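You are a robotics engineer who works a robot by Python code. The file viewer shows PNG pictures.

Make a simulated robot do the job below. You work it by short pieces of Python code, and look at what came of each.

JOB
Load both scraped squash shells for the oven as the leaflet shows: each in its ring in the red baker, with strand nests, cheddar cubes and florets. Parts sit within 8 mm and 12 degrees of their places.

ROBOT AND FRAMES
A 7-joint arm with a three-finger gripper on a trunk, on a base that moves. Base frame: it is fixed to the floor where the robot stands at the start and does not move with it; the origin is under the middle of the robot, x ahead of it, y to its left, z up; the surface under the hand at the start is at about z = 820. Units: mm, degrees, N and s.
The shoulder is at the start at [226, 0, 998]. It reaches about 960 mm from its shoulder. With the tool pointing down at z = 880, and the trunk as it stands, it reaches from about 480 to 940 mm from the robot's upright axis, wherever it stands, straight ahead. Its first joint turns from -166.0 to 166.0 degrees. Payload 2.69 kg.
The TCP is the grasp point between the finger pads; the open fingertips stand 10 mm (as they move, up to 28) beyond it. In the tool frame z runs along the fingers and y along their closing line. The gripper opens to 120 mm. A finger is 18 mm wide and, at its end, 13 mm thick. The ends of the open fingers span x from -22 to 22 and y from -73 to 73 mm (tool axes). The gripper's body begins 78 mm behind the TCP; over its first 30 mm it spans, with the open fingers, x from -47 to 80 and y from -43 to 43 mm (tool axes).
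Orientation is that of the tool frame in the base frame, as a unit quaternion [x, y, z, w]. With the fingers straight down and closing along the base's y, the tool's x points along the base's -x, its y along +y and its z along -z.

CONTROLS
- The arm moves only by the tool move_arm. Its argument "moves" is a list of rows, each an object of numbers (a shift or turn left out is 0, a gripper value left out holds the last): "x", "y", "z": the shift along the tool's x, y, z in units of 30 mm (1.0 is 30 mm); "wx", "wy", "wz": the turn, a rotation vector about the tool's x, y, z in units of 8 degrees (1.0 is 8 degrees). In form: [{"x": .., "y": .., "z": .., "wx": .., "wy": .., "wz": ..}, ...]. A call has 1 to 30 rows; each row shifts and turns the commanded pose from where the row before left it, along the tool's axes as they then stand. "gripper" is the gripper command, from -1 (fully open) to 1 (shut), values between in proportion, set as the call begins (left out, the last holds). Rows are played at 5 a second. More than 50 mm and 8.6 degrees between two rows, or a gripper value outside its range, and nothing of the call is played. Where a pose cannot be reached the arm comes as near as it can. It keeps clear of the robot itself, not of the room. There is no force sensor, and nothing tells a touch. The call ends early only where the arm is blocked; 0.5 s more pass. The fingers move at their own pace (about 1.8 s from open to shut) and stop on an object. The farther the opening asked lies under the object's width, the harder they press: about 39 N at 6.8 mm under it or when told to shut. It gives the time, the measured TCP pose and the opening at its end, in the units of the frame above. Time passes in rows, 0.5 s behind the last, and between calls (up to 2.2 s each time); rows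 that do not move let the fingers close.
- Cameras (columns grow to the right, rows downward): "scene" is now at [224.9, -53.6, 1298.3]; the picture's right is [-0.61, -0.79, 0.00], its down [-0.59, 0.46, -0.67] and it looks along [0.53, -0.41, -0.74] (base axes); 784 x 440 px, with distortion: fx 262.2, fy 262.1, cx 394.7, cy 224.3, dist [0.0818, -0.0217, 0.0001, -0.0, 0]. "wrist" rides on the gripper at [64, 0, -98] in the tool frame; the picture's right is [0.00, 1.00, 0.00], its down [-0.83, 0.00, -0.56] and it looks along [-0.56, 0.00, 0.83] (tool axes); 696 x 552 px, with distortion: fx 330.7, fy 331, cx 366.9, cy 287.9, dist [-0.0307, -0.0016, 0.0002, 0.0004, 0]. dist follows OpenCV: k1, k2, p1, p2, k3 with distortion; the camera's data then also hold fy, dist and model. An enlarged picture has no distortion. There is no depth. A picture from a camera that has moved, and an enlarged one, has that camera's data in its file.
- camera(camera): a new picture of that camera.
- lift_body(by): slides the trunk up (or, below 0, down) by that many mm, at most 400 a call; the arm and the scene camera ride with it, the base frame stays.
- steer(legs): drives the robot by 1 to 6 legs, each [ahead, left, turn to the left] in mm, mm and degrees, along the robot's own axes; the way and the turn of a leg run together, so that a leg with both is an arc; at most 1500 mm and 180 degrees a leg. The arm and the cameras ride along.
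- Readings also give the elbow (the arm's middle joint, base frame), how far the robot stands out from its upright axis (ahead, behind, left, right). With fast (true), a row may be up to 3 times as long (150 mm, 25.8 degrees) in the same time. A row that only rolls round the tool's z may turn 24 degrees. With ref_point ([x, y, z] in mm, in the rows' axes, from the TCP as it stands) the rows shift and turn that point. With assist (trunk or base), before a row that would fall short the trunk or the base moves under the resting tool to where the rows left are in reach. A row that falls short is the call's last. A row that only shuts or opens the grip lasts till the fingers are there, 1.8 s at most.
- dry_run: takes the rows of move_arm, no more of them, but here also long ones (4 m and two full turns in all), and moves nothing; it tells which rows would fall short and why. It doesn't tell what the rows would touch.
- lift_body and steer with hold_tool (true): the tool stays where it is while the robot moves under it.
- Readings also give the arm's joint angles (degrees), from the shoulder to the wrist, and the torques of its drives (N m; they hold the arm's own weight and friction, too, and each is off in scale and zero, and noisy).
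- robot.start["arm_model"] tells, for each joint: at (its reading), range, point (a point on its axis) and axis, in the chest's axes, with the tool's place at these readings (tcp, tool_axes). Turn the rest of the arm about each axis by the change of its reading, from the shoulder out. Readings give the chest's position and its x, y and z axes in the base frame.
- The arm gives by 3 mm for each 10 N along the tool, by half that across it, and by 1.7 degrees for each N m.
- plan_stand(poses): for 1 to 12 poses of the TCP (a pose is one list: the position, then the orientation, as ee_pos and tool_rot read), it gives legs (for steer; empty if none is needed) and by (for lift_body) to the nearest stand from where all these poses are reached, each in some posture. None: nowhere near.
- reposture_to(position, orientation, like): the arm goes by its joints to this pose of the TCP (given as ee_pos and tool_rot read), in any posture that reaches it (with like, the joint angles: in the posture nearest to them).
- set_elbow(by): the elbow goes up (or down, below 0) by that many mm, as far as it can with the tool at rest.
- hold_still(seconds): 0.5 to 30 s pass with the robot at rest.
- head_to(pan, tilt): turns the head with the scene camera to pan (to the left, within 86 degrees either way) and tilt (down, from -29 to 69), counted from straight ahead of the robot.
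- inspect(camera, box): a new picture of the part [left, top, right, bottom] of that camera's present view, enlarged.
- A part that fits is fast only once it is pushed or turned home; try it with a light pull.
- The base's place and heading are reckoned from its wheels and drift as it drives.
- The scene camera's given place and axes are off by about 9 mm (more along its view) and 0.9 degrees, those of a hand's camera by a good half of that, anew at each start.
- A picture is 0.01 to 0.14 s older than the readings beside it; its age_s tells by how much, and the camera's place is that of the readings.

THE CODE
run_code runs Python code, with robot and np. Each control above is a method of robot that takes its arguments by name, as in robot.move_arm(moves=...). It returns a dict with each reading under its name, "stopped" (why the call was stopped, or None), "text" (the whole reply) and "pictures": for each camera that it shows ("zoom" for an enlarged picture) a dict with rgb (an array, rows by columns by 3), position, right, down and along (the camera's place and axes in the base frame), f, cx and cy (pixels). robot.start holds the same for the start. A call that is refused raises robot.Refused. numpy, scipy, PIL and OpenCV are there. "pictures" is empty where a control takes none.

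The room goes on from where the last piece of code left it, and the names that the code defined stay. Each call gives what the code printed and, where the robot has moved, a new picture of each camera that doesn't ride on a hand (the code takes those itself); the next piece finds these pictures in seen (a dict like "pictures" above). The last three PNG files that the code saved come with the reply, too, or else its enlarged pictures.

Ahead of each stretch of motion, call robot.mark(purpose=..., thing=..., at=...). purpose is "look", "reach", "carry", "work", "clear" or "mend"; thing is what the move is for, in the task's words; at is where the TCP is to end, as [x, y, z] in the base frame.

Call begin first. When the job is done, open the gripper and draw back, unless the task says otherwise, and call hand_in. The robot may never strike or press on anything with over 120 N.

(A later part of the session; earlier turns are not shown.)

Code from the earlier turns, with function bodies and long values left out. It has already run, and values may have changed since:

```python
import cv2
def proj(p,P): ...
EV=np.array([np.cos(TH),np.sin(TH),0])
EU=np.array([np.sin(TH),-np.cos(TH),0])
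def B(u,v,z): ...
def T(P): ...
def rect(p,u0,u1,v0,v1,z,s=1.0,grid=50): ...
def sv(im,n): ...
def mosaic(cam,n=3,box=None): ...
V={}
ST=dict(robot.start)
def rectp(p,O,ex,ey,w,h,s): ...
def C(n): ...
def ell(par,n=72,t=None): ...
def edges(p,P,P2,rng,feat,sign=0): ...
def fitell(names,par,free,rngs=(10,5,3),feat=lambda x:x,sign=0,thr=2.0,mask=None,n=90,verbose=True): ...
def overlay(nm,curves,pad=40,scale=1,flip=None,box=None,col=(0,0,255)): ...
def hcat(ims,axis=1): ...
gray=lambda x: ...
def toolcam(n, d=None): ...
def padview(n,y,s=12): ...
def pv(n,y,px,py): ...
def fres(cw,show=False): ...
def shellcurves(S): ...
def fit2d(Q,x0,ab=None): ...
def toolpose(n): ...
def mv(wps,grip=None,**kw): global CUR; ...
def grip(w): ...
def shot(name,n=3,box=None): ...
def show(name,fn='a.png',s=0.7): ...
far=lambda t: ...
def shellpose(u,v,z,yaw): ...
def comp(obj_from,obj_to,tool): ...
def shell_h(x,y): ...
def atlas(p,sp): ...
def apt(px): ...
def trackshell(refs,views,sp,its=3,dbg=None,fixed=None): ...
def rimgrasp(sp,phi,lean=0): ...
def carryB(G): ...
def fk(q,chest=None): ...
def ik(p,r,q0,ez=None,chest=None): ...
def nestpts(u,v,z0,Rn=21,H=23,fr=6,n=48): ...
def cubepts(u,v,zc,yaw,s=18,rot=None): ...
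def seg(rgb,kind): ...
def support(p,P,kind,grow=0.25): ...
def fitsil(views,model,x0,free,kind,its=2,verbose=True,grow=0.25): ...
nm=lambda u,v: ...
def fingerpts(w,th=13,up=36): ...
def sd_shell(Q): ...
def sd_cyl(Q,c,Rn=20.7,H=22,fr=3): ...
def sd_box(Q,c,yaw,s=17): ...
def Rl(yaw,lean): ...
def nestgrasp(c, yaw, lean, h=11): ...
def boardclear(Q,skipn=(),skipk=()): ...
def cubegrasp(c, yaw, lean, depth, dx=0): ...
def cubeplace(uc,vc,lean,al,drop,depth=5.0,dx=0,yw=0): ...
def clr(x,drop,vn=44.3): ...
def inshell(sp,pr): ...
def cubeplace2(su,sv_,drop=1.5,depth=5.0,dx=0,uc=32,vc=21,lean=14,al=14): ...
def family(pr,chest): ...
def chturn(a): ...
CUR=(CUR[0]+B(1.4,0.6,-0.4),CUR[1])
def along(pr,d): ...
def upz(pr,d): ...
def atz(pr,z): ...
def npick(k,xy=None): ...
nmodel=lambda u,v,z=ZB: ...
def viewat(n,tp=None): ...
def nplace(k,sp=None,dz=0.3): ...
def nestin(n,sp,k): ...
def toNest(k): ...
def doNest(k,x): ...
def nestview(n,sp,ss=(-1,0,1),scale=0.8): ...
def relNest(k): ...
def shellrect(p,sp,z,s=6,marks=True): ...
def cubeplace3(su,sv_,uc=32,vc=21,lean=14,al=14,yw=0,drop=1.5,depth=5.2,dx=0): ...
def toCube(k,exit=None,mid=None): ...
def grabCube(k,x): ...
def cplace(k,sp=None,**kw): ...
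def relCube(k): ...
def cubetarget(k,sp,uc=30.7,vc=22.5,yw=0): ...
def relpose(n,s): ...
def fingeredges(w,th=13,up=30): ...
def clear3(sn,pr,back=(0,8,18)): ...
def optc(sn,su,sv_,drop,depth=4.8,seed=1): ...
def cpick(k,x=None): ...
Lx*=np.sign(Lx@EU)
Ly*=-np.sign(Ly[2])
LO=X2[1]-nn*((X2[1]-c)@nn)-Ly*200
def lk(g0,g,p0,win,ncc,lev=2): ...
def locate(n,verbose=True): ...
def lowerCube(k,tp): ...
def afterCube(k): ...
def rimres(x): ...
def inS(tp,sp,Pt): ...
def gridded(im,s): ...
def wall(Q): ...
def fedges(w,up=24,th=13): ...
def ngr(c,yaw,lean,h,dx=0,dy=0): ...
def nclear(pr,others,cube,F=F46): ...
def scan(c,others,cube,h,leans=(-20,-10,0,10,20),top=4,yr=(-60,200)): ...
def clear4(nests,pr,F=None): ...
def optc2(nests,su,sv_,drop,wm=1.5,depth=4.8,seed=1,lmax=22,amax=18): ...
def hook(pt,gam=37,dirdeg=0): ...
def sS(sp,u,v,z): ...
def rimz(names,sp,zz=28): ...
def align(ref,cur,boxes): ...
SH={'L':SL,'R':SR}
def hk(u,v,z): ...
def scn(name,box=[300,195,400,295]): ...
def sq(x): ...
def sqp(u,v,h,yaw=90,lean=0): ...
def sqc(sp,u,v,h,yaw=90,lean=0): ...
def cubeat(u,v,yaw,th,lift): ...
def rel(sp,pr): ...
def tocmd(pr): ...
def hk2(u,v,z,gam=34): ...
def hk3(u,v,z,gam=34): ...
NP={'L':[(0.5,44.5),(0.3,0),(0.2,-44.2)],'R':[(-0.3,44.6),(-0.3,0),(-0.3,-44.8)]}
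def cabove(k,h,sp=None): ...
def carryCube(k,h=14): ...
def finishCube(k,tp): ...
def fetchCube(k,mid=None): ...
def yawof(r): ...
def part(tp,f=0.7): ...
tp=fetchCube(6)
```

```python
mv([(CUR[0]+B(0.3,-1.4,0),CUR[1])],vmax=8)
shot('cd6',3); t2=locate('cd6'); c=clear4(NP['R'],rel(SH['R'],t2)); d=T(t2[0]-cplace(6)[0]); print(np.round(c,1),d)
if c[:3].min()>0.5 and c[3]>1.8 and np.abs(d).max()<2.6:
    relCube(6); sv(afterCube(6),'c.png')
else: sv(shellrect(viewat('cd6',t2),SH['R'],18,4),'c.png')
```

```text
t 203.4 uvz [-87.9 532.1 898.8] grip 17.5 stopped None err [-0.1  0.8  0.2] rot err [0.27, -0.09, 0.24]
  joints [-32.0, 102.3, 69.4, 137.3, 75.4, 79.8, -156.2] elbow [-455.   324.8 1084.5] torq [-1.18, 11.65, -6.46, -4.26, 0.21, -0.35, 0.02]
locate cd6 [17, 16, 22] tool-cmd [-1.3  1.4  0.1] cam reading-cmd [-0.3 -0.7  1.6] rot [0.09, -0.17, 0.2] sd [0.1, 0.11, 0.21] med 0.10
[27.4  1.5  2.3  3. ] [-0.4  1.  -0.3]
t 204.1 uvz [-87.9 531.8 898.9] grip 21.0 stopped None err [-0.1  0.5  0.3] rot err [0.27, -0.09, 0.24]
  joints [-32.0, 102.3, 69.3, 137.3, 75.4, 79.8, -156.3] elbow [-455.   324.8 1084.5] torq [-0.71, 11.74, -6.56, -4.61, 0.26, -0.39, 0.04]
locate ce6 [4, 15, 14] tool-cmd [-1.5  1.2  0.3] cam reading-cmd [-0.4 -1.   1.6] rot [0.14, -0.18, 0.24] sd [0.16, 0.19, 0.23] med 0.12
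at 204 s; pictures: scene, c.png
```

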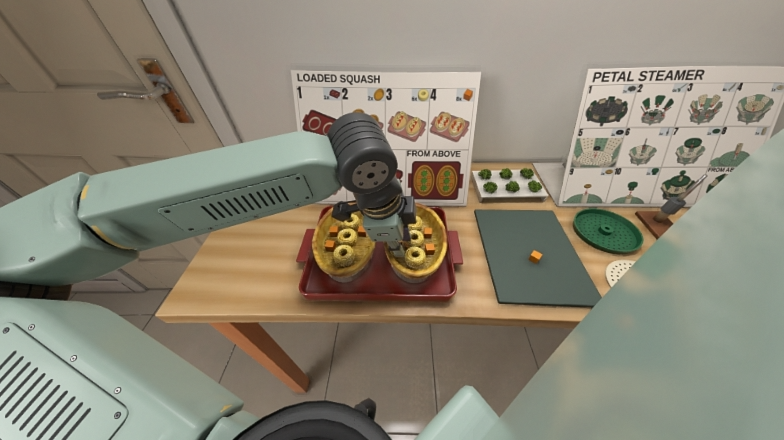

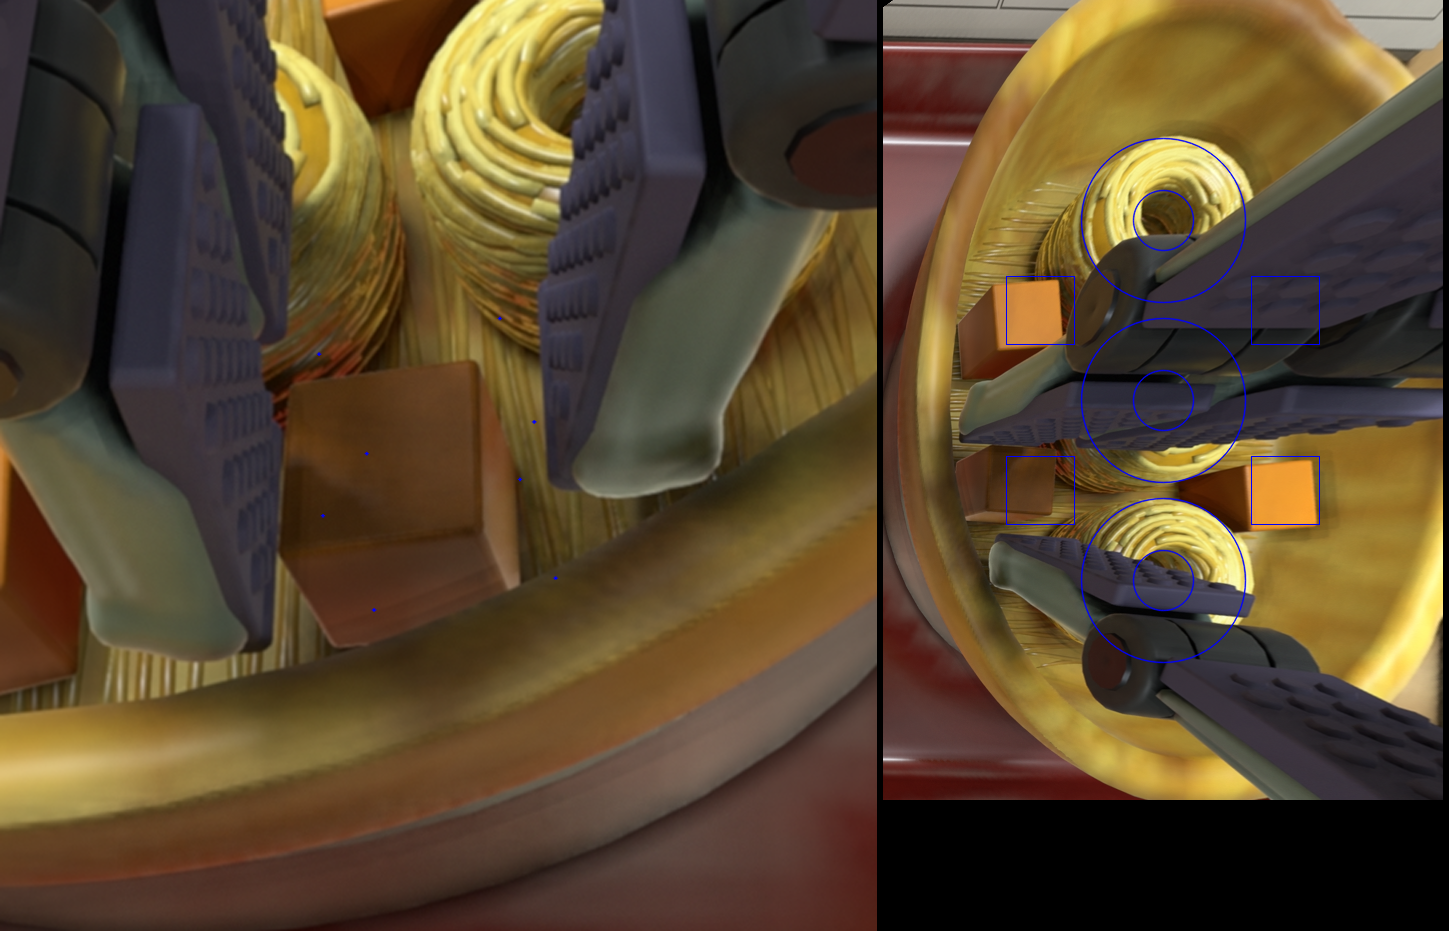

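```python
tp=fetchCube(7)
```

```text
t 206.6 uvz [205.2 530.1 897.3] grip 21.0 stopped None err [-1.  -2.1  0.7] rot err [0.18, 0.04, -0.05]
  joints [36.0, 110.9, 87.8, 99.7, 75.4, 98.5, -146.1] elbow [-117.1  516.5 1122.9] torq [-1.3, 16.82, -7.25, -3.85, 0.27, 0.24, 0.0]
[199.0, 539.0, 836.0, -41.5, 16.5] views 1 med [0.08]
expected [199.  538.4 836.  -41.   16.5]
t 207.9 uvz [202.5 536.8 868.6] grip 27.2 stopped None err [0.9 0.1 1.3] rot err [0.22, 0.14, -0.06]
  joints [35.3, 109.0, 90.2, 101.1, 77.8, 96.2, -145.8] elbow [-121.1  521.7 1109.5] torq [-1.2, 17.15, -7.49, -3.2, 0.27, 0.26, 0.05]
t 209.1 uvz [202.5 536.7 868.6] grip 17.1 stopped None err [0.9 0.  1.3] rot err [0.11, 0.02, -0.07]
  joints [35.1, 109.0, 90.1, 101.3, 77.9, 95.9, -145.9] elbow [-121.1  521.7 1109.5] torq [-0.46, 17.07, -7.47, -3.72, 0.18, 0.34, 0.02]
[199.3, 538.4, 836.0, -40.9, 16.5] views 1 med [0.05]
[199.3, 538.5, 836.3, -40.9, 16.5] views 1 med [0.07]
in hand [-3.6 -0.2 31.2] [-3.4 -0.2 30.9] nominal [-3.  -0.  31.3]
t 212.3 uvz [-158.7  533.5  912.8] grip 17.1 stopped None err [-0.4 -1.5 -0.1] rot err [-0.02, -0.11, 0.11]
  joints [-29.4, 108.4, 69.6, 135.7, 79.2, 97.5, -163.2] elbow [-438.3  337.8 1119.1] torq [-1.14, 11.45, -6.06, -4.8, 0.51, 0.18, 0.0]
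locate cc7 [123, 10, 26] tool-cmd [-0.  -0.6 -0.6] cam reading-cmd [ 2.2 -0.8 -0.2] rot [-0.18, -0.08, 0.2] sd [0.07, 0.06, 0.13] med 0.12
planned [28.2  2.4  1.9  3.3]
at 212 s; pictures: scene, c.png
```

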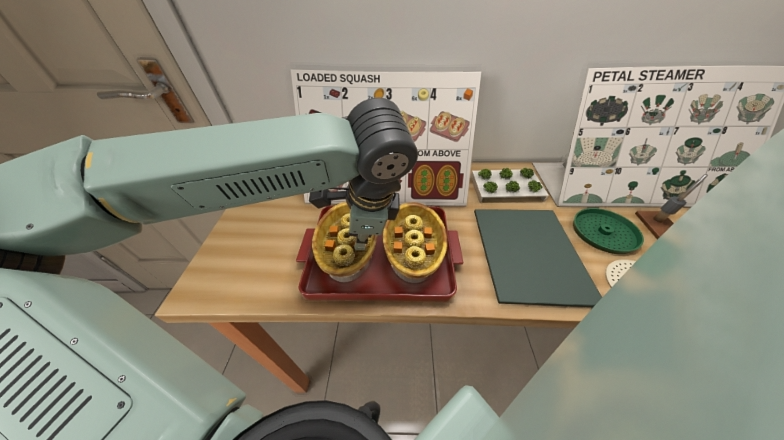

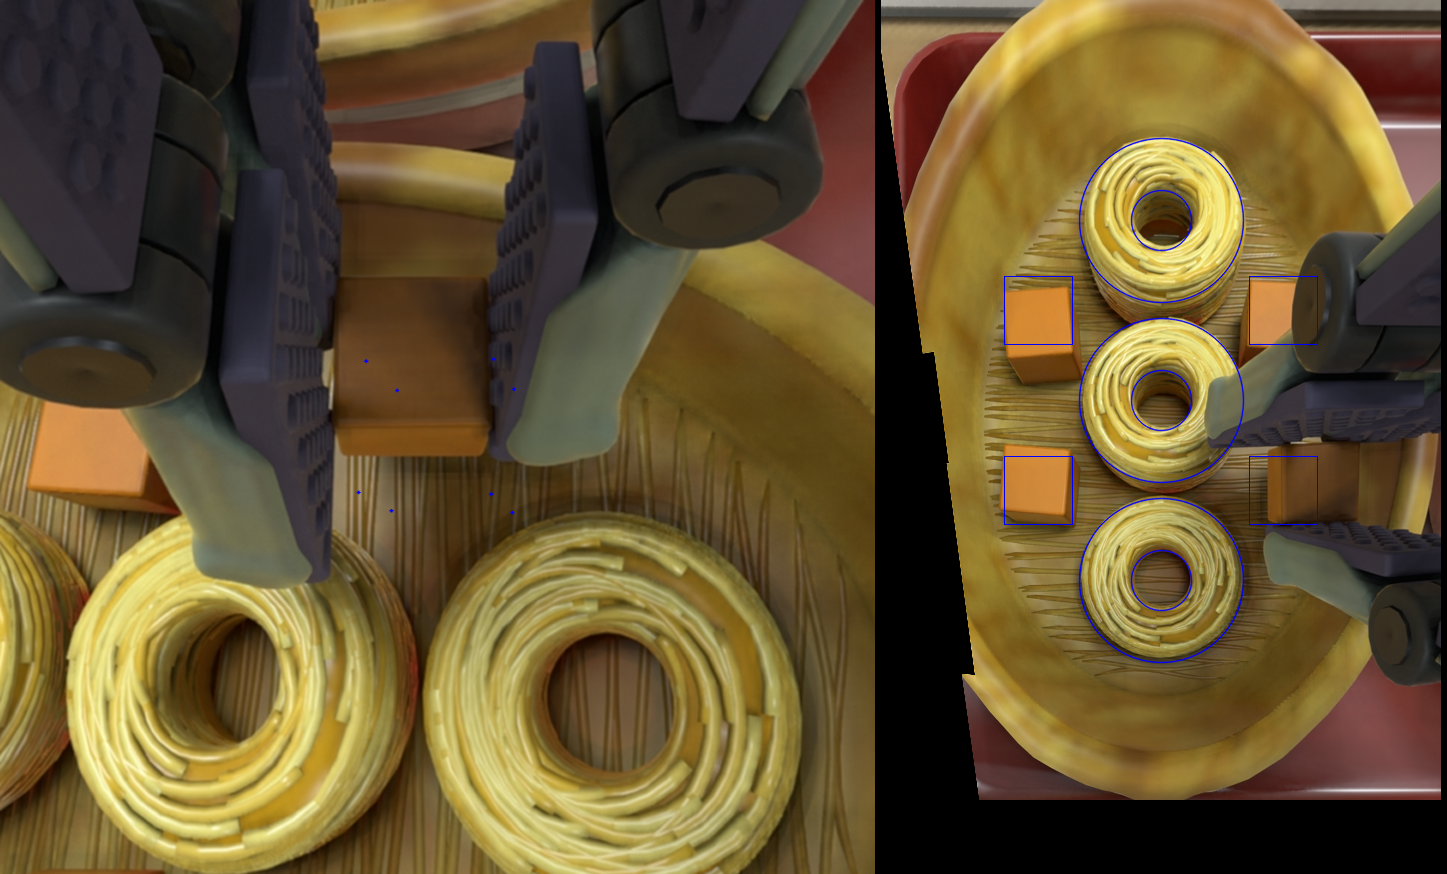

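```python
print(finishCube(7,(CUR[0]+B(0.3,0,-0.3),tp[1])))
```

```text
t 213.1 uvz [-158.9  533.6  898.4] grip 17.1 stopped None err [ 0.7 -1.5 -1. ] rot err [-0.02, -0.11, 0.11]
  joints [-29.5, 107.8, 71.5, 136.6, 80.9, 96.4, -163.7] elbow [-440.3  335.8 1110.5] torq [-0.78, 11.83, -6.05, -4.64, 0.54, 0.18, -0.04]
locate cd7 [79, 9, 12] tool-cmd [ 0.  -0.8 -0.2] cam reading-cmd [ 1.6 -1.1  0.9] rot [-0.04, -0.15, 0.22] sd [0.08, 0.07, 0.14] med 0.22
clear [28.8  2.6  1.6  3.7]
clear4 [28.8  2.6  1.6  3.3] off [-0.3 -0.8  0.1] rot 0.27
t 213.7 uvz [-158.8  533.6  898.6] grip 21.5 stopped None err [ 0.9 -1.5 -0.8] rot err [-0.02, -0.11, 0.11]
  joints [-29.5, 107.8, 71.5, 136.6, 80.9, 96.4, -163.8] elbow [-440.3  335.8 1110.5] torq [-0.76, 11.9, -6.0, -4.53, 0.42, 0.26, 0.02]
locate ce7 [74, 9, 10] tool-cmd [ 0.3 -0.8  0. ] cam reading-cmd [ 1.9 -1.2  1.1] rot [-0.05, -0.16, 0.22] sd [0.08, 0.08, 0.15] med 0.21
True
at 214 s; pictures: scene, c.png
```

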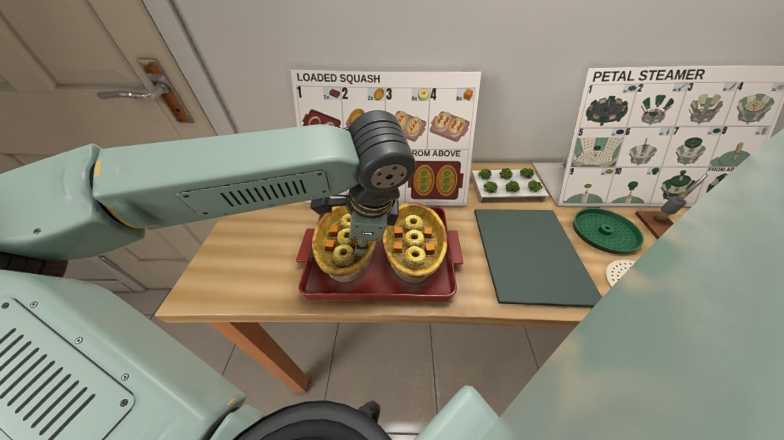

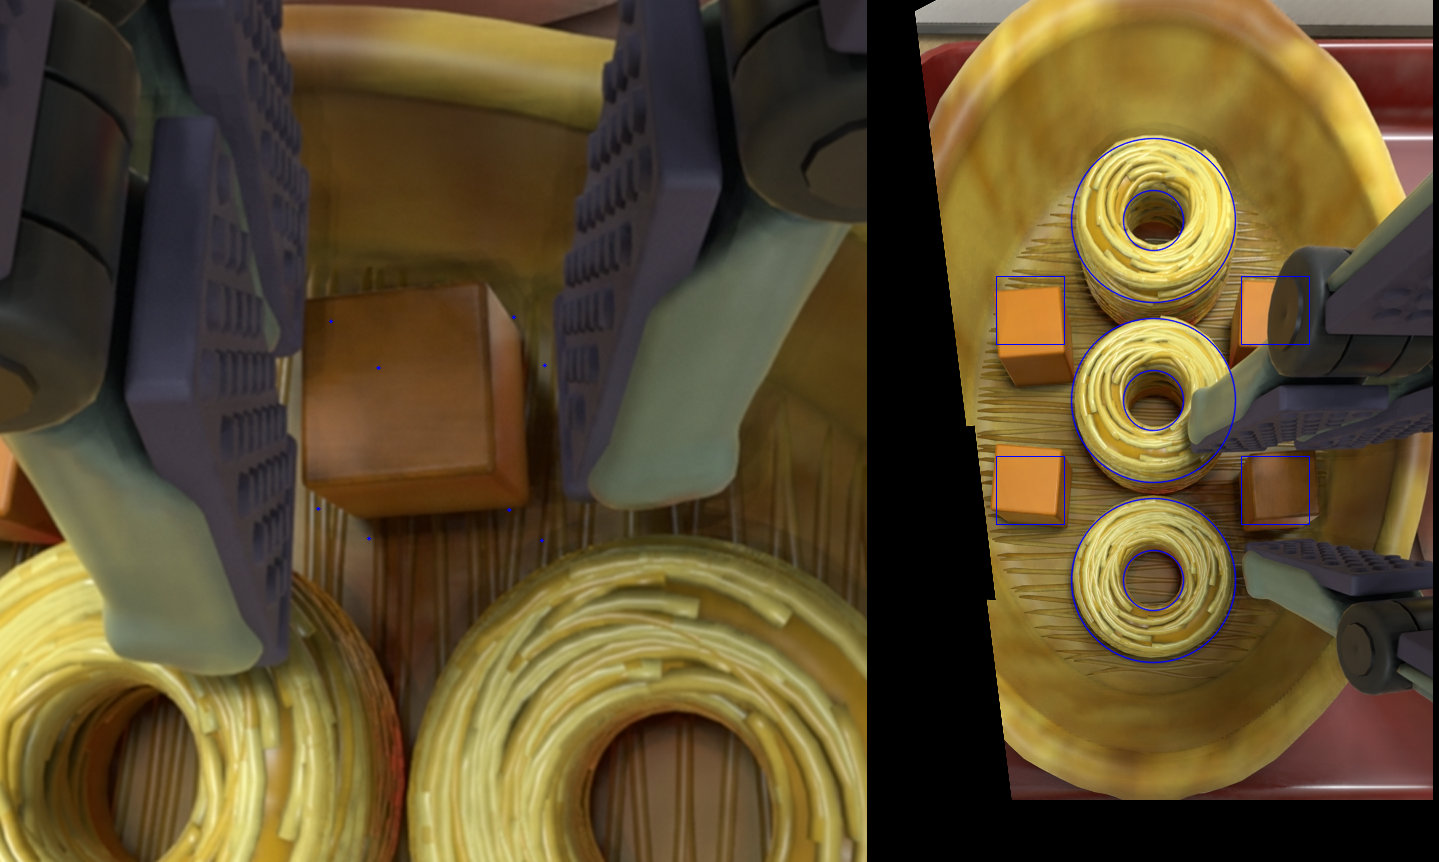

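```python
V['sf']=mosaic('scene',6,[468,158,560,208]); V['sf']['extra']=V['s1']['extra']
print(V['sf']['rgb'].shape)
FU=[(150,745),(212,745),(275,745),(150,800),(212,800),(275,800)]
for n in V:
    p=V[n]
    try:
        c=C(n); q=proj(c,np.array([B(u,v,855) for u,v in FU])); h,w=p['rgb'].shape[:2]
        d=(np.array([B(u,v,855) for u,v in FU])-c['position'])
        ok=(q[:,0]>0)&(q[:,0]<w)&(q[:,1]>0)&(q[:,1]<h)&(d@c['along']>0.5*np.linalg.norm(d,axis=1))
        if ok.any(): print(n,p.get('cam'),T(c['position']),ok.astype(int),'px/mm %.2f'%(c['f']/np.linalg.norm(d,axis=1).mean()))
    except Exception as e: print(n,e)
sv(cv2.resize(V['sf']['rgb'],None,fx=2.5,fy=2.5,interpolation=cv2.INTER_CUBIC),'f.png')
```

```text
(432, 766, 3)
w0 wrist [ 137.1  355.5 1171.4] [1 1 1 1 1 1] px/mm 1.87
s0 scene [ -92.7  210.4 1298.4] [1 1 1 1 1 1] px/mm 1.34
w1 wrist [-171.5  393.9 1152.8] [1 1 1 1 1 1] px/mm 1.61
s1 scene [ -92.6  210.3 1298.4] [1 1 1 1 1 1] px/mm 1.34
s1L scene [ -92.6  210.3 1298.4] [1 0 0 1 0 0] px/mm 2.02
s2 scene [ -92.6  210.4 1298.8] [1 0 0 1 0 0] px/mm 1.68
w4 wrist [ 29.6 506.  997.3] [1 1 0 1 1 1] px/mm 2.79
s6 scene [ -92.7  210.4 1298.7] [1 0 0 1 0 0] px/mm 1.68
s10 scene [ -92.7  210.5 1298.9] [1 1 1 1 1 1] px/mm 2.02
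n0a wrist [177.2 570.3 990.8] [1 1 1 1 1 1] px/mm 3.94
n0b wrist [175.7 571.4 949. ] [1 0 0 0 0 0] px/mm 4.30
nf wrist [217.1 426.2 996.6] [1 1 1 1 1 1] px/mm 2.63
cc0 wrist [ -40.2  501.2 1012.1] [1 0 0 0 0 0] px/mm 2.45
sf scene [ -92.7  210.4 1293.7] [1 1 1 1 1 1] px/mm 2.02
m2 wrist [-287.4  508.1  986.7] [1 0 0 1 1 0] px/mm 1.71
m3 wrist [-282.5  510.2  975.6] [1 0 0 1 0 0] px/mm 1.73
h0 wrist [-187.6  484.5 1031.2] [1 1 1 1 1 1] px/mm 1.89
cc5 wrist [-307.1  523.1  991.7] [1 1 1 1 1 1] px/mm 1.67
cd5 wrist [-303.4  521.5  978.9] [1 1 1 1 1 1] px/mm 1.69
ce5 wrist [-303.4  521.5  978.9] [1 1 1 1 1 1] px/mm 1.69
cc6 wrist [-163.5  513.7  993.7] [1 1 1 1 1 1] px/mm 2.07
cd6 wrist [-160.9  515.8  979.3] [1 1 1 1 1 1] px/mm 2.10
ce6 wrist [-161.   515.5  979.3] [1 1 1 1 1 1] px/mm 2.10
cc7 wrist [-192.3  509.9 1012. ] [1 0 0 1 1 0] px/mm 1.95
at 214 s; pictures: f.png
```

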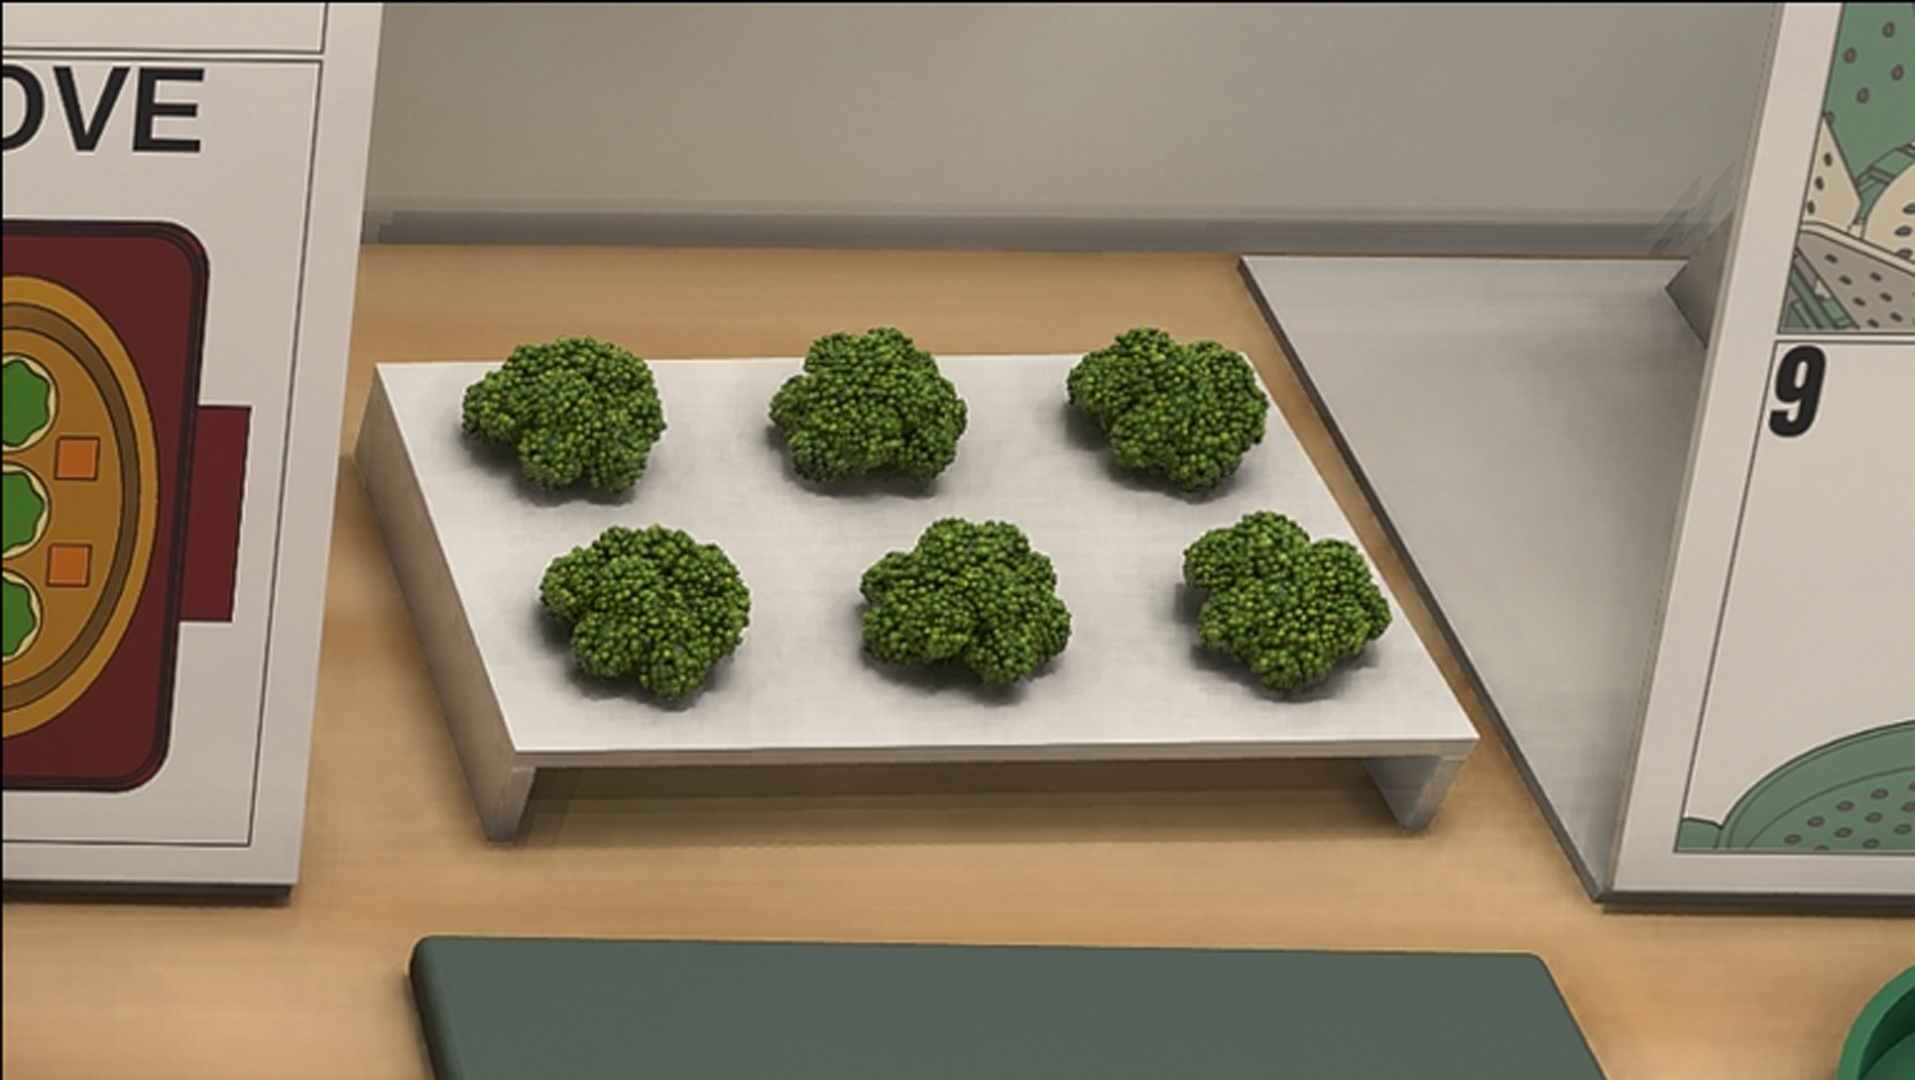

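```python
def crop(n,P,pad=10,W=900):
    c=C(n); q=proj(c,P); h,w=c['rgb'].shape[:2]
    x0,y0=np.maximum(q.min(0)-pad,0).astype(int);x1,y1=np.minimum(q.max(0)+pad,[w,h]).astype(int)
    im=c['rgb'][y0:y1,x0:x1]; s=W/max(im.shape[:2]); im=cv2.resize(im,None,fx=s,fy=s,interpolation=cv2.INTER_CUBIC)
    return im[::-1,::-1] if c.get('cam')=='wrist' else im
PP=np.array([B(u,v,z) for u in(115,315) for v in (715,835) for z in (820,870)])
sv(hcat([crop('n0a',PP,W=1300),crop('cd6',PP,W=600)]),'f.png')
V['lf']=mosaic('scene',6,[400,150,470,208]); sv(cv2.resize(V['lf']['rgb'],None,fx=2.5,fy=2.5,interpolation=cv2.INTER_CUBIC),'g.png')
print([ (n,V[n]['rgb'].shape) for n in V if V[n].get('cam')=='scene'])
```

```text
[('s0', (1063, 1969, 3)), ('s0L', (797, 893, 3)), ('s1', (1063, 1969, 3)), ('s1L', (439, 778, 3)), ('s1A', (854, 774, 3)), ('s2', (1232, 1564, 3)), ('s4', (717, 1012, 3)), ('s5', (597, 779, 3)), ('s6', (845, 1304, 3)), ('s8', (717, 1012, 3)), ('s9', (626, 779, 3)), ('s10', (899, 818, 3)), ('sa', (598, 895, 3)), ('sb', (598, 895, 3)), ('sc', (597, 779, 3)), ('sd', (598, 895, 3)), ('s2i', (433, 768, 3)), ('se', (718, 983, 3)), ('sf', (432, 766, 3)), ('sg', (718, 983, 3)), ('sh', (718, 983, 3)), ('si', (718, 983, 3)), ('h1', (597, 779, 3)), ('h2', (597, 779, 3)), ('h3', (597, 779, 3)), ('h4', (597, 779, 3)), ('h5', (597, 779, 3)), ('sj', (718, 983, 3)), ('sk', (598, 779, 3)), ('lf', (438, 777, 3))]
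at 214 s; pictures: f.png, g.png
```

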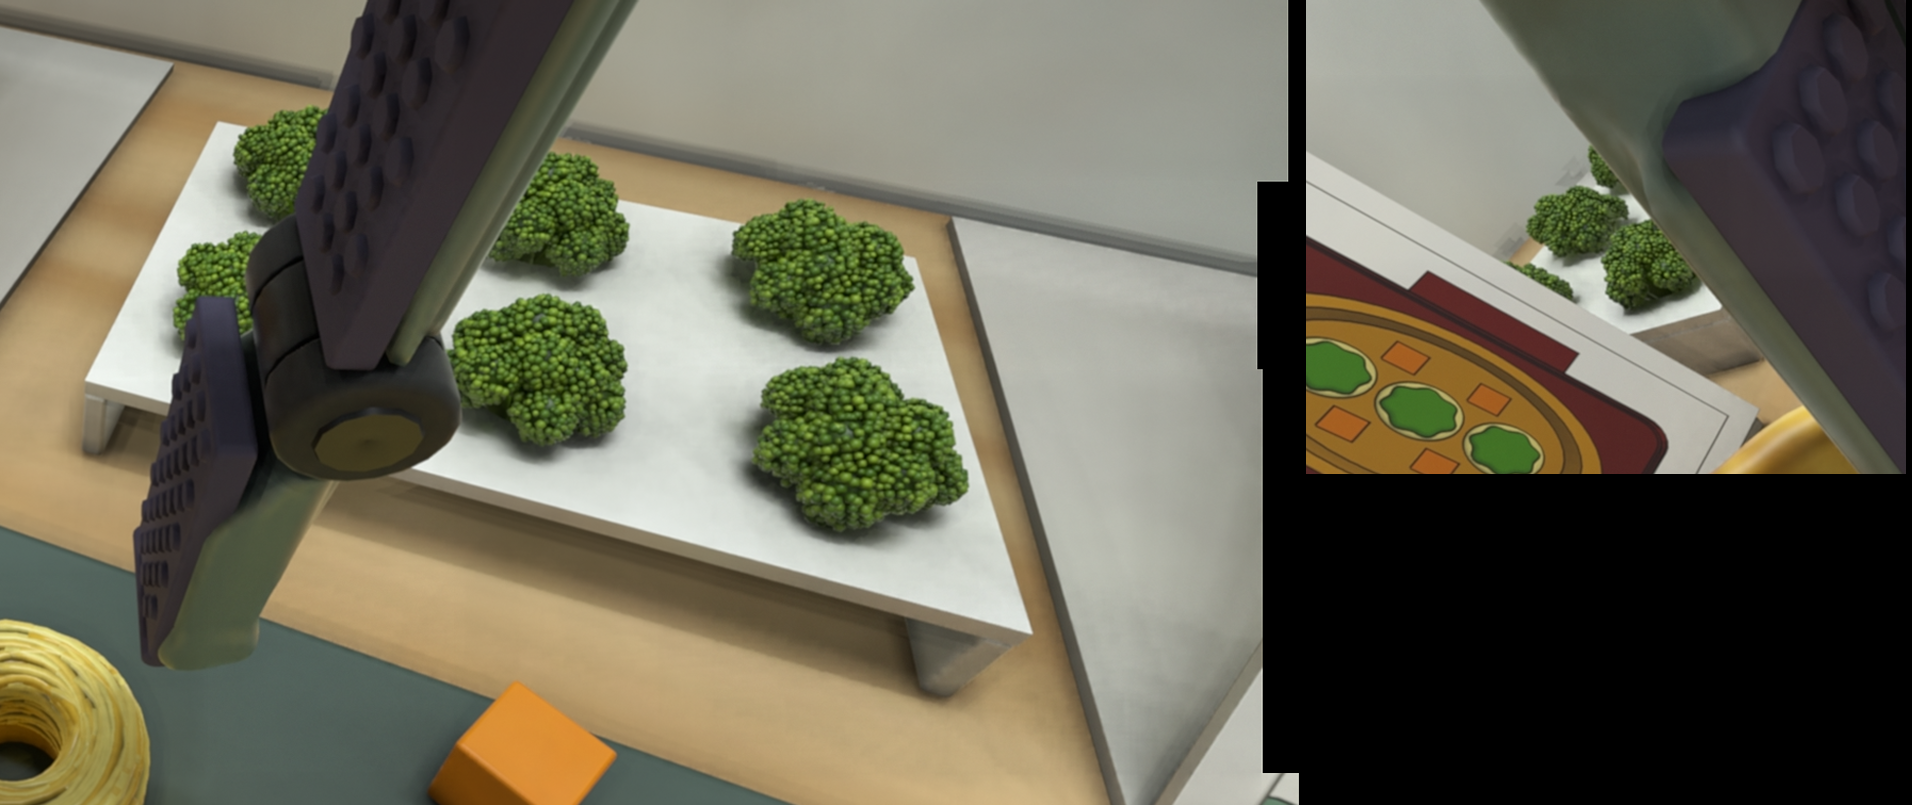

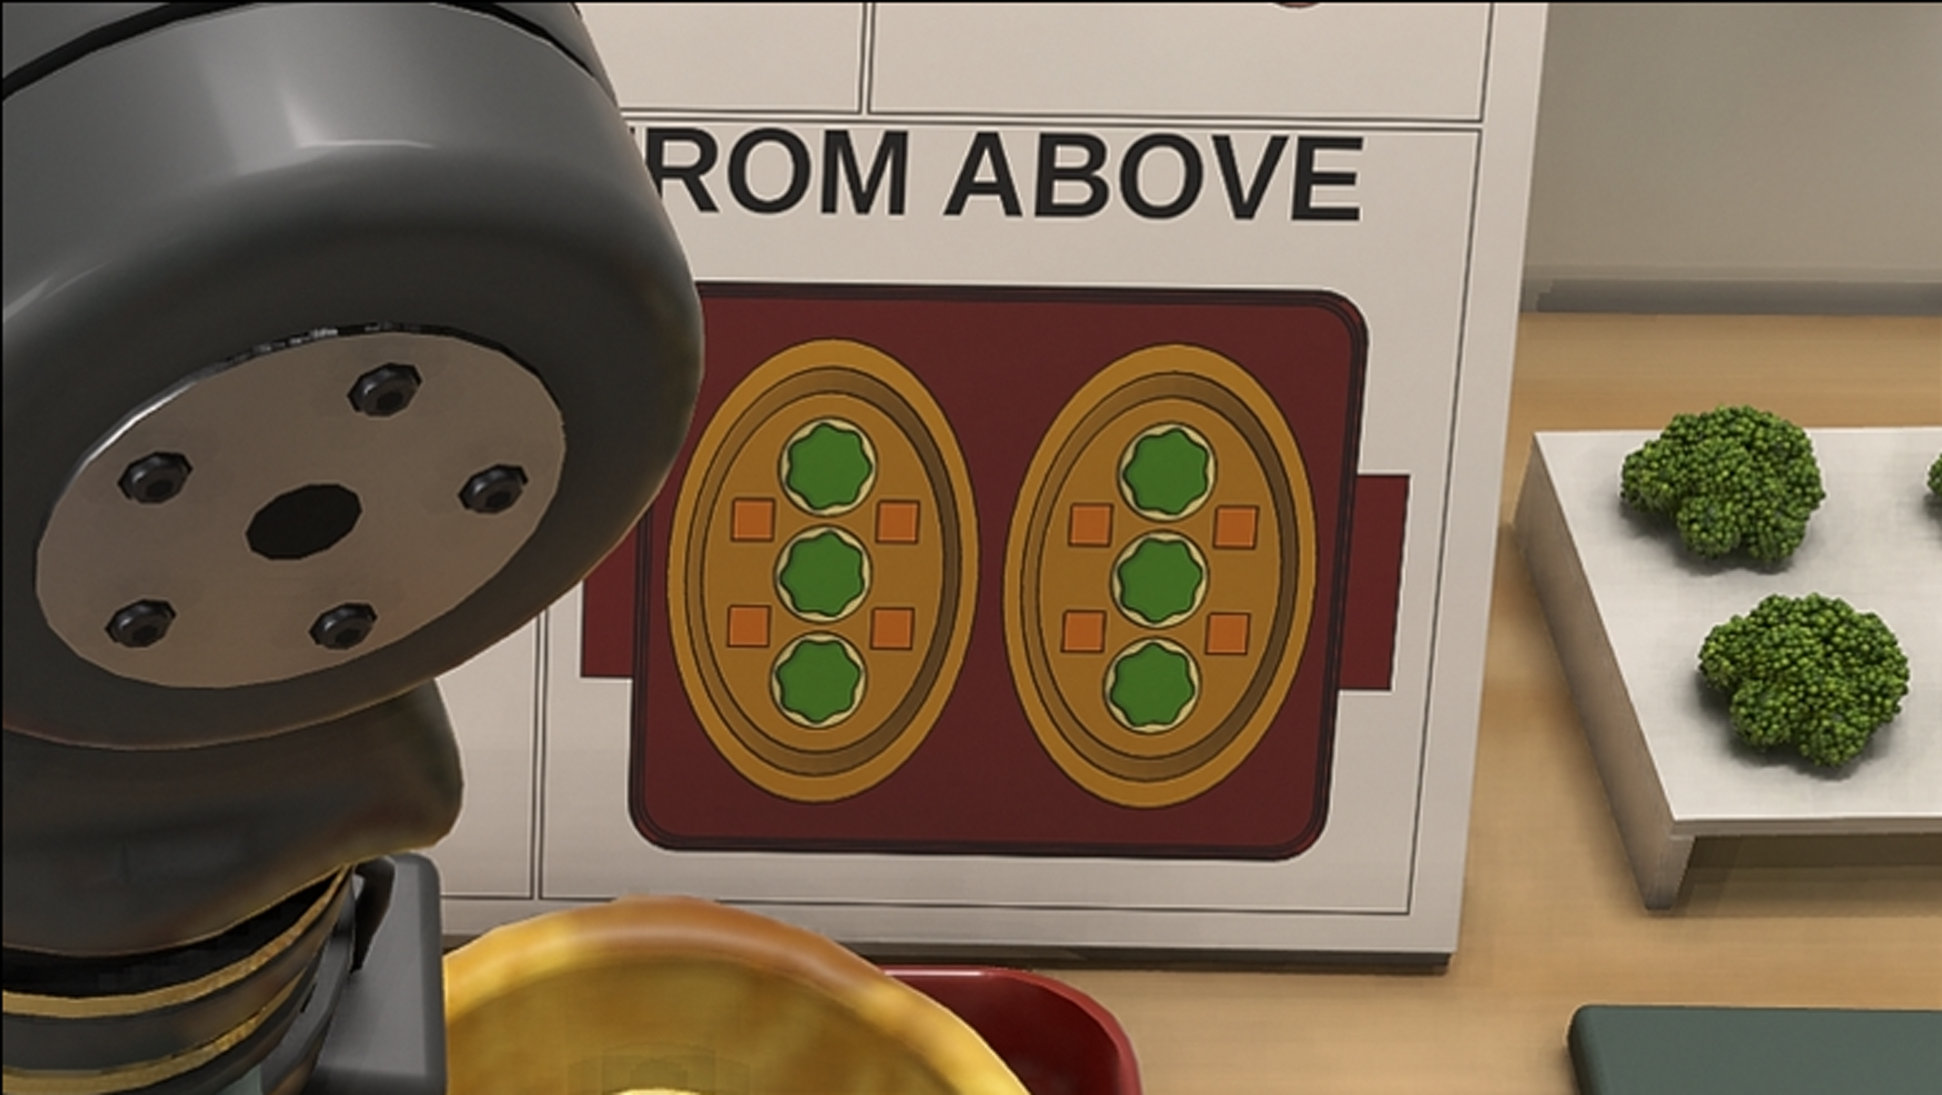

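```python
ims=[]
for n in ['w1','h0','s1L']:
    g=rectp(C(n),LO,Lx,Ly,425,200,4)[0]; ims.append(g)
print(ims[0].shape)
sv(np.vstack([i[:, :1200] for i in ims[:2]]),'g.png')
```

```text
(800, 1700, 3)
at 214 s; pictures: g.png
```

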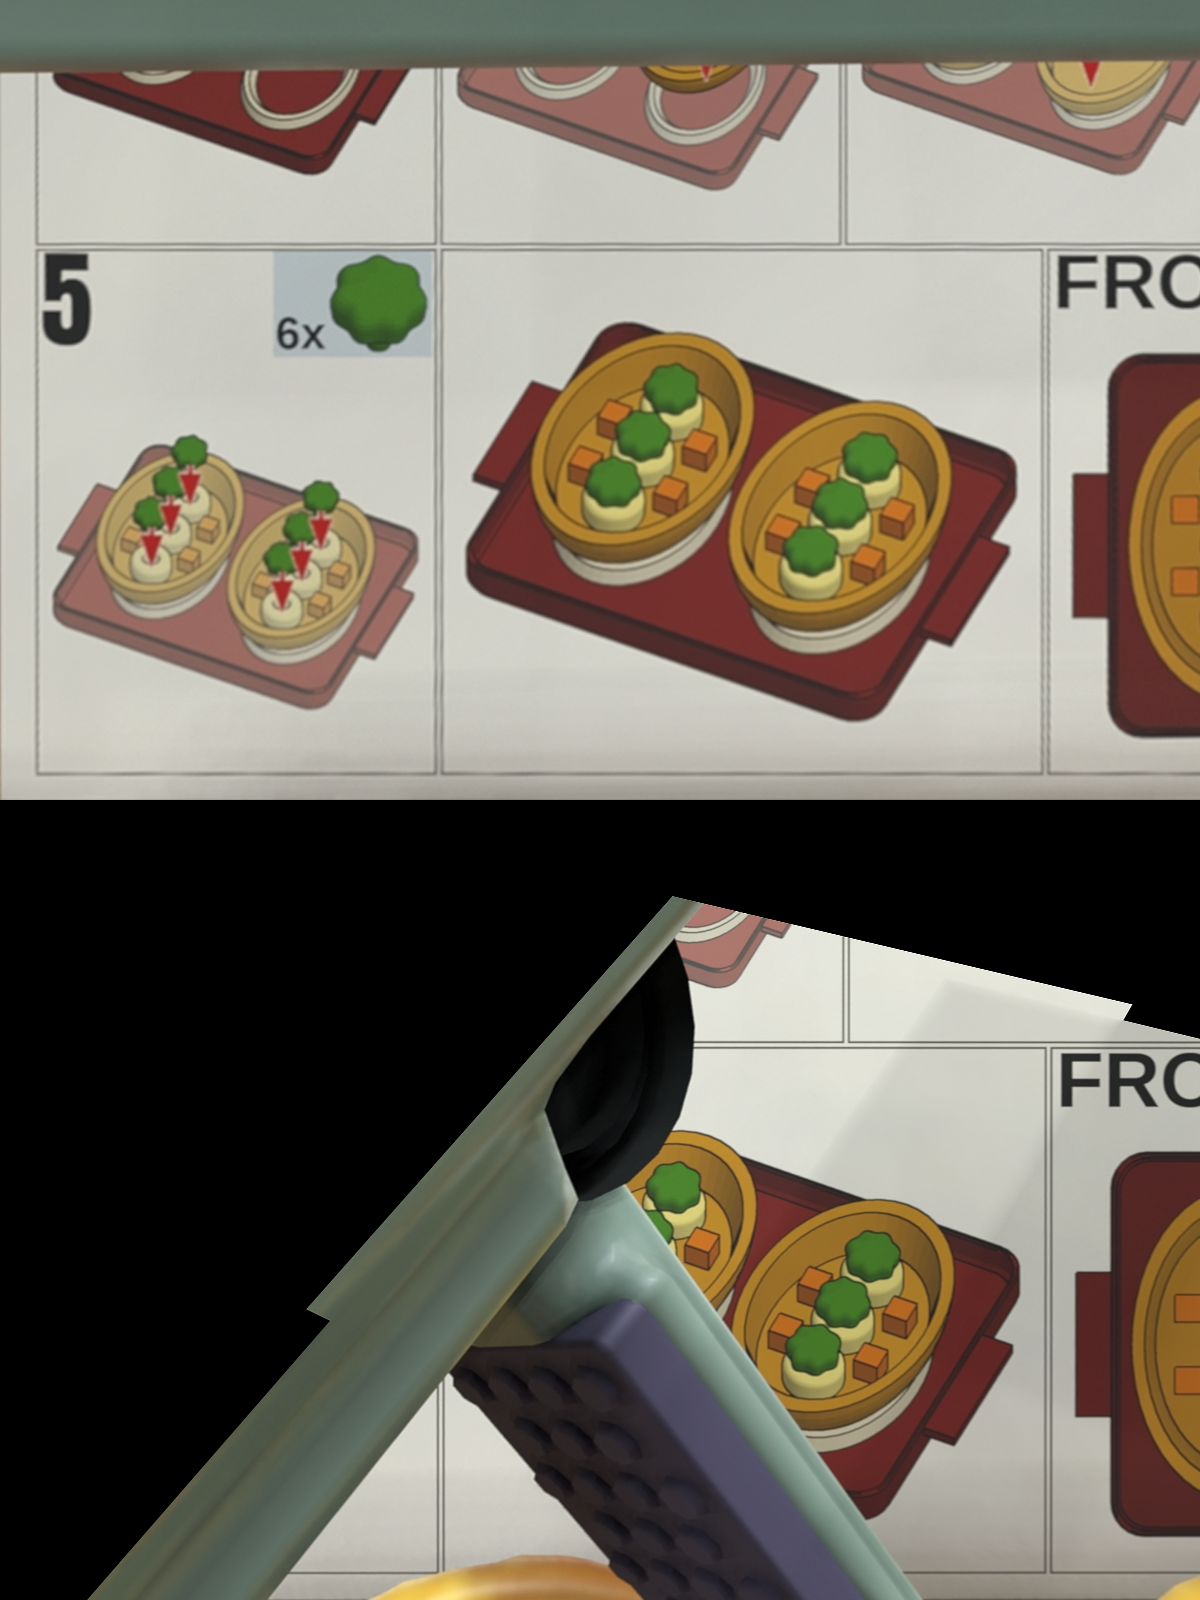

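```python
ims=[rect(C(n),100,330,700,850,842,3.5,grid=20) for n in ['sf','w0','n0a','nf']]
sv(np.vstack([np.hstack(ims[:2]),np.hstack(ims[2:])]),'g.png')
```

```text
at 214 s; pictures: g.png
```

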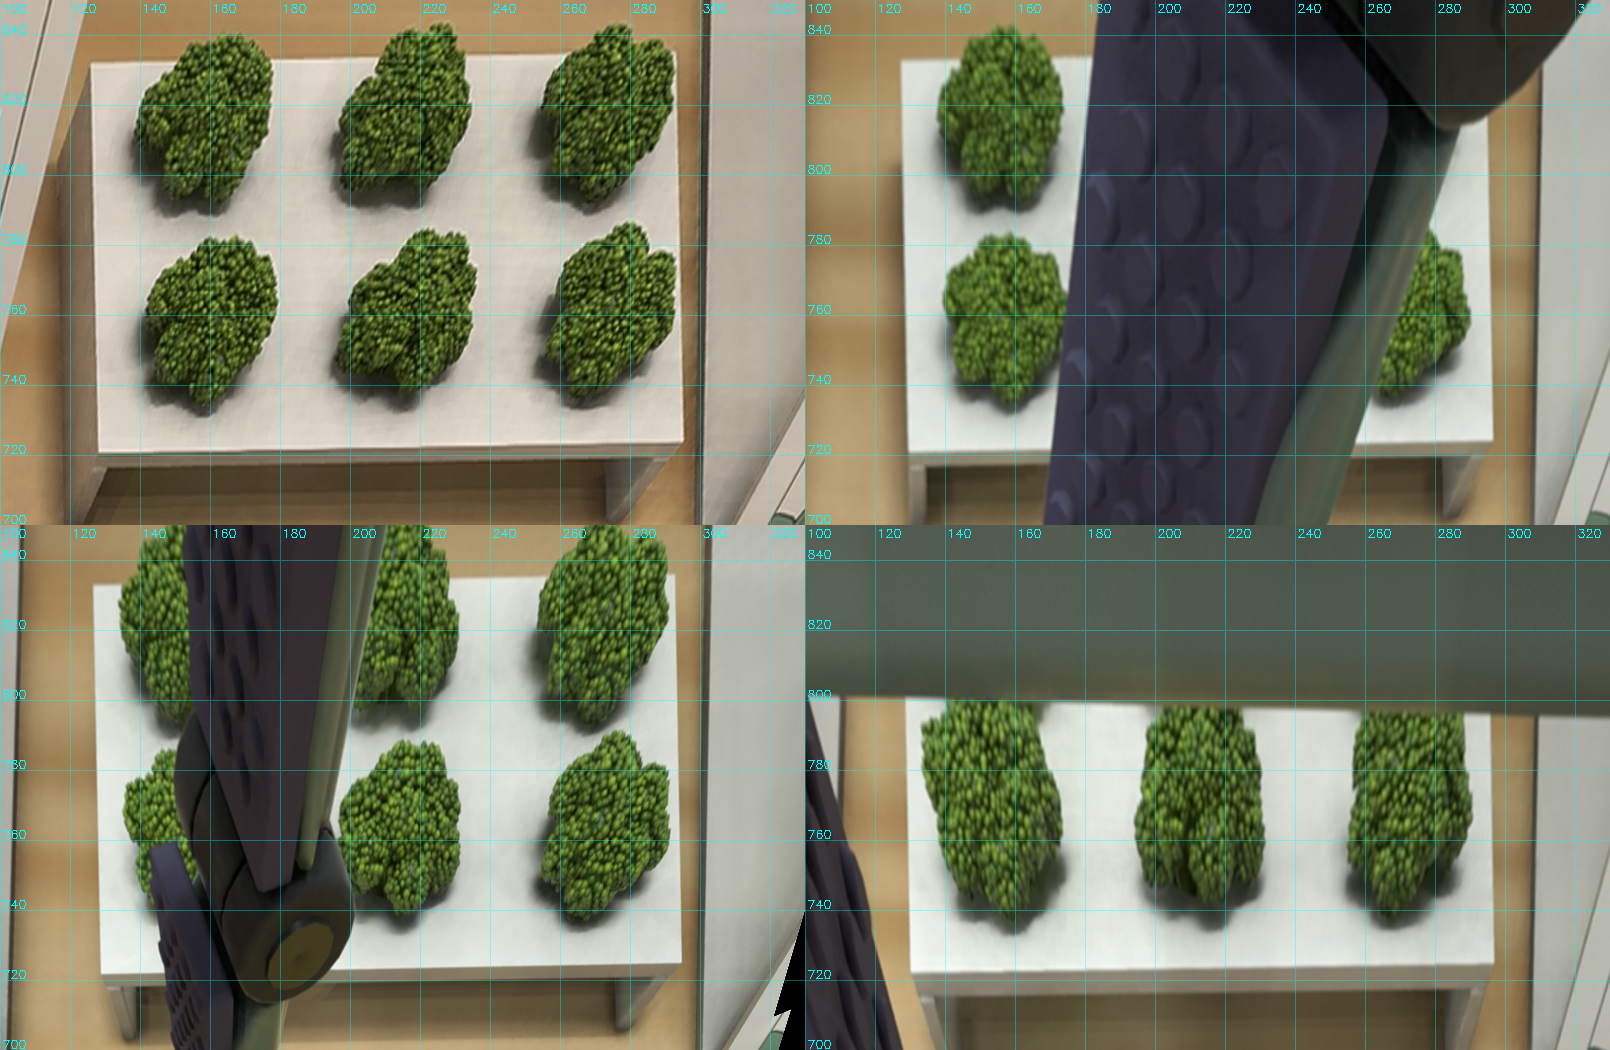

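```python
print('LO',T(LO),'Lx',np.round([Lx@EU,Lx@EV,Lx[2]],3),'Ly',np.round([Ly@EU,Ly@EV,Ly[2]],3))
print(T(LO+425*Lx+200*Ly),T(LO+425*Lx-100*Ly))
am=robot.start['arm_model']; print(am)
print(ST['text'] if 'text' in ST else ST.keys())
V['sw']=mosaic('scene',3,[250,40,700,330]); V['sw']['extra']=V['s1']['extra']; sv(V['sw']['rgb'],'g.png'); print(V['sw']['rgb'].shape)
```

```text
LO [-326.4  819.   996.1] Lx [ 1. -0.  0.] Ly [-0.  -0.5 -0.9]
[ 95.7 707.7 822.9] [  99.7  857.6 1082.7]
{'at': [19.38, 114.64, 52.39, 112.77, 50.24, 110.5, 31.86], 'range': [[-164.0, 164.0], [-66.0, 124.0], [-147.0, 147.0], [2.0, 147.0], [-164.0, 164.0], [-115.0, 115.0], [-172.0, 172.0]], 'point': [[100.0, 0.0, 100.0], [100.0, 0.0, 0.0], [192.6, -32.6, 45.0], [390.9, -132.0, 169.6], [320.3, -207.8, 231.1], [125.6, -328.8, 316.9], [125.6, -328.8, 246.9]], 'axis': [[0.0, 0.0, -1.0], [-0.3318, -0.9433, 0.0], [0.8575, -0.3016, 0.4169], [0.109, -0.6853, -0.72], [-0.7955, -0.4945, 0.3502], [0.5279, -0.8493, 0.0], [0.0001, 0.0, -1.0]], 'slides': [False, False, False, False, False, False, False], 'tcp': [125.6, -328.8, 81.5], 'tool_axes': [[-1.0, 0.0, -0.0001], [0.0, 1.0, 0.0], [0.0001, 0.0, -1.0]]}
t: 213.7
ee_pos: [517.2, -206.1, 898.6]
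tool_rot: [0.877, 0.454, 0.143, 0.06]
grip_width: 21.5
joint angles: [-29.5, 107.8, 71.5, 136.6, 80.9, 96.4, -163.8]
joint torques: [-0.76, 11.9, -6.0, -4.53, 0.42, 0.26, 0.02]
elbow: [536.4, 137.4, 1110.5]
joints allow a turn about the tool's z of: [330.0, -10.0]
trunk travel left (down, up): [-571.0, 42.0]
robot x, y, heading: [-2.5, -2.0, -0.1]
stands out: [612.0, 306.0, 306.0, 306.0]
chest position: [125.3, -0.4, 993.6]
chest axes: [[1.0, 0.0, 0.0], [0.0, 1.0, 0.0], [0.0, 0.0, 1.0]]
head pan, tilt: [-37.9, 48.1]
(852, 1304, 3)
at 214 s; pictures: g.png
```

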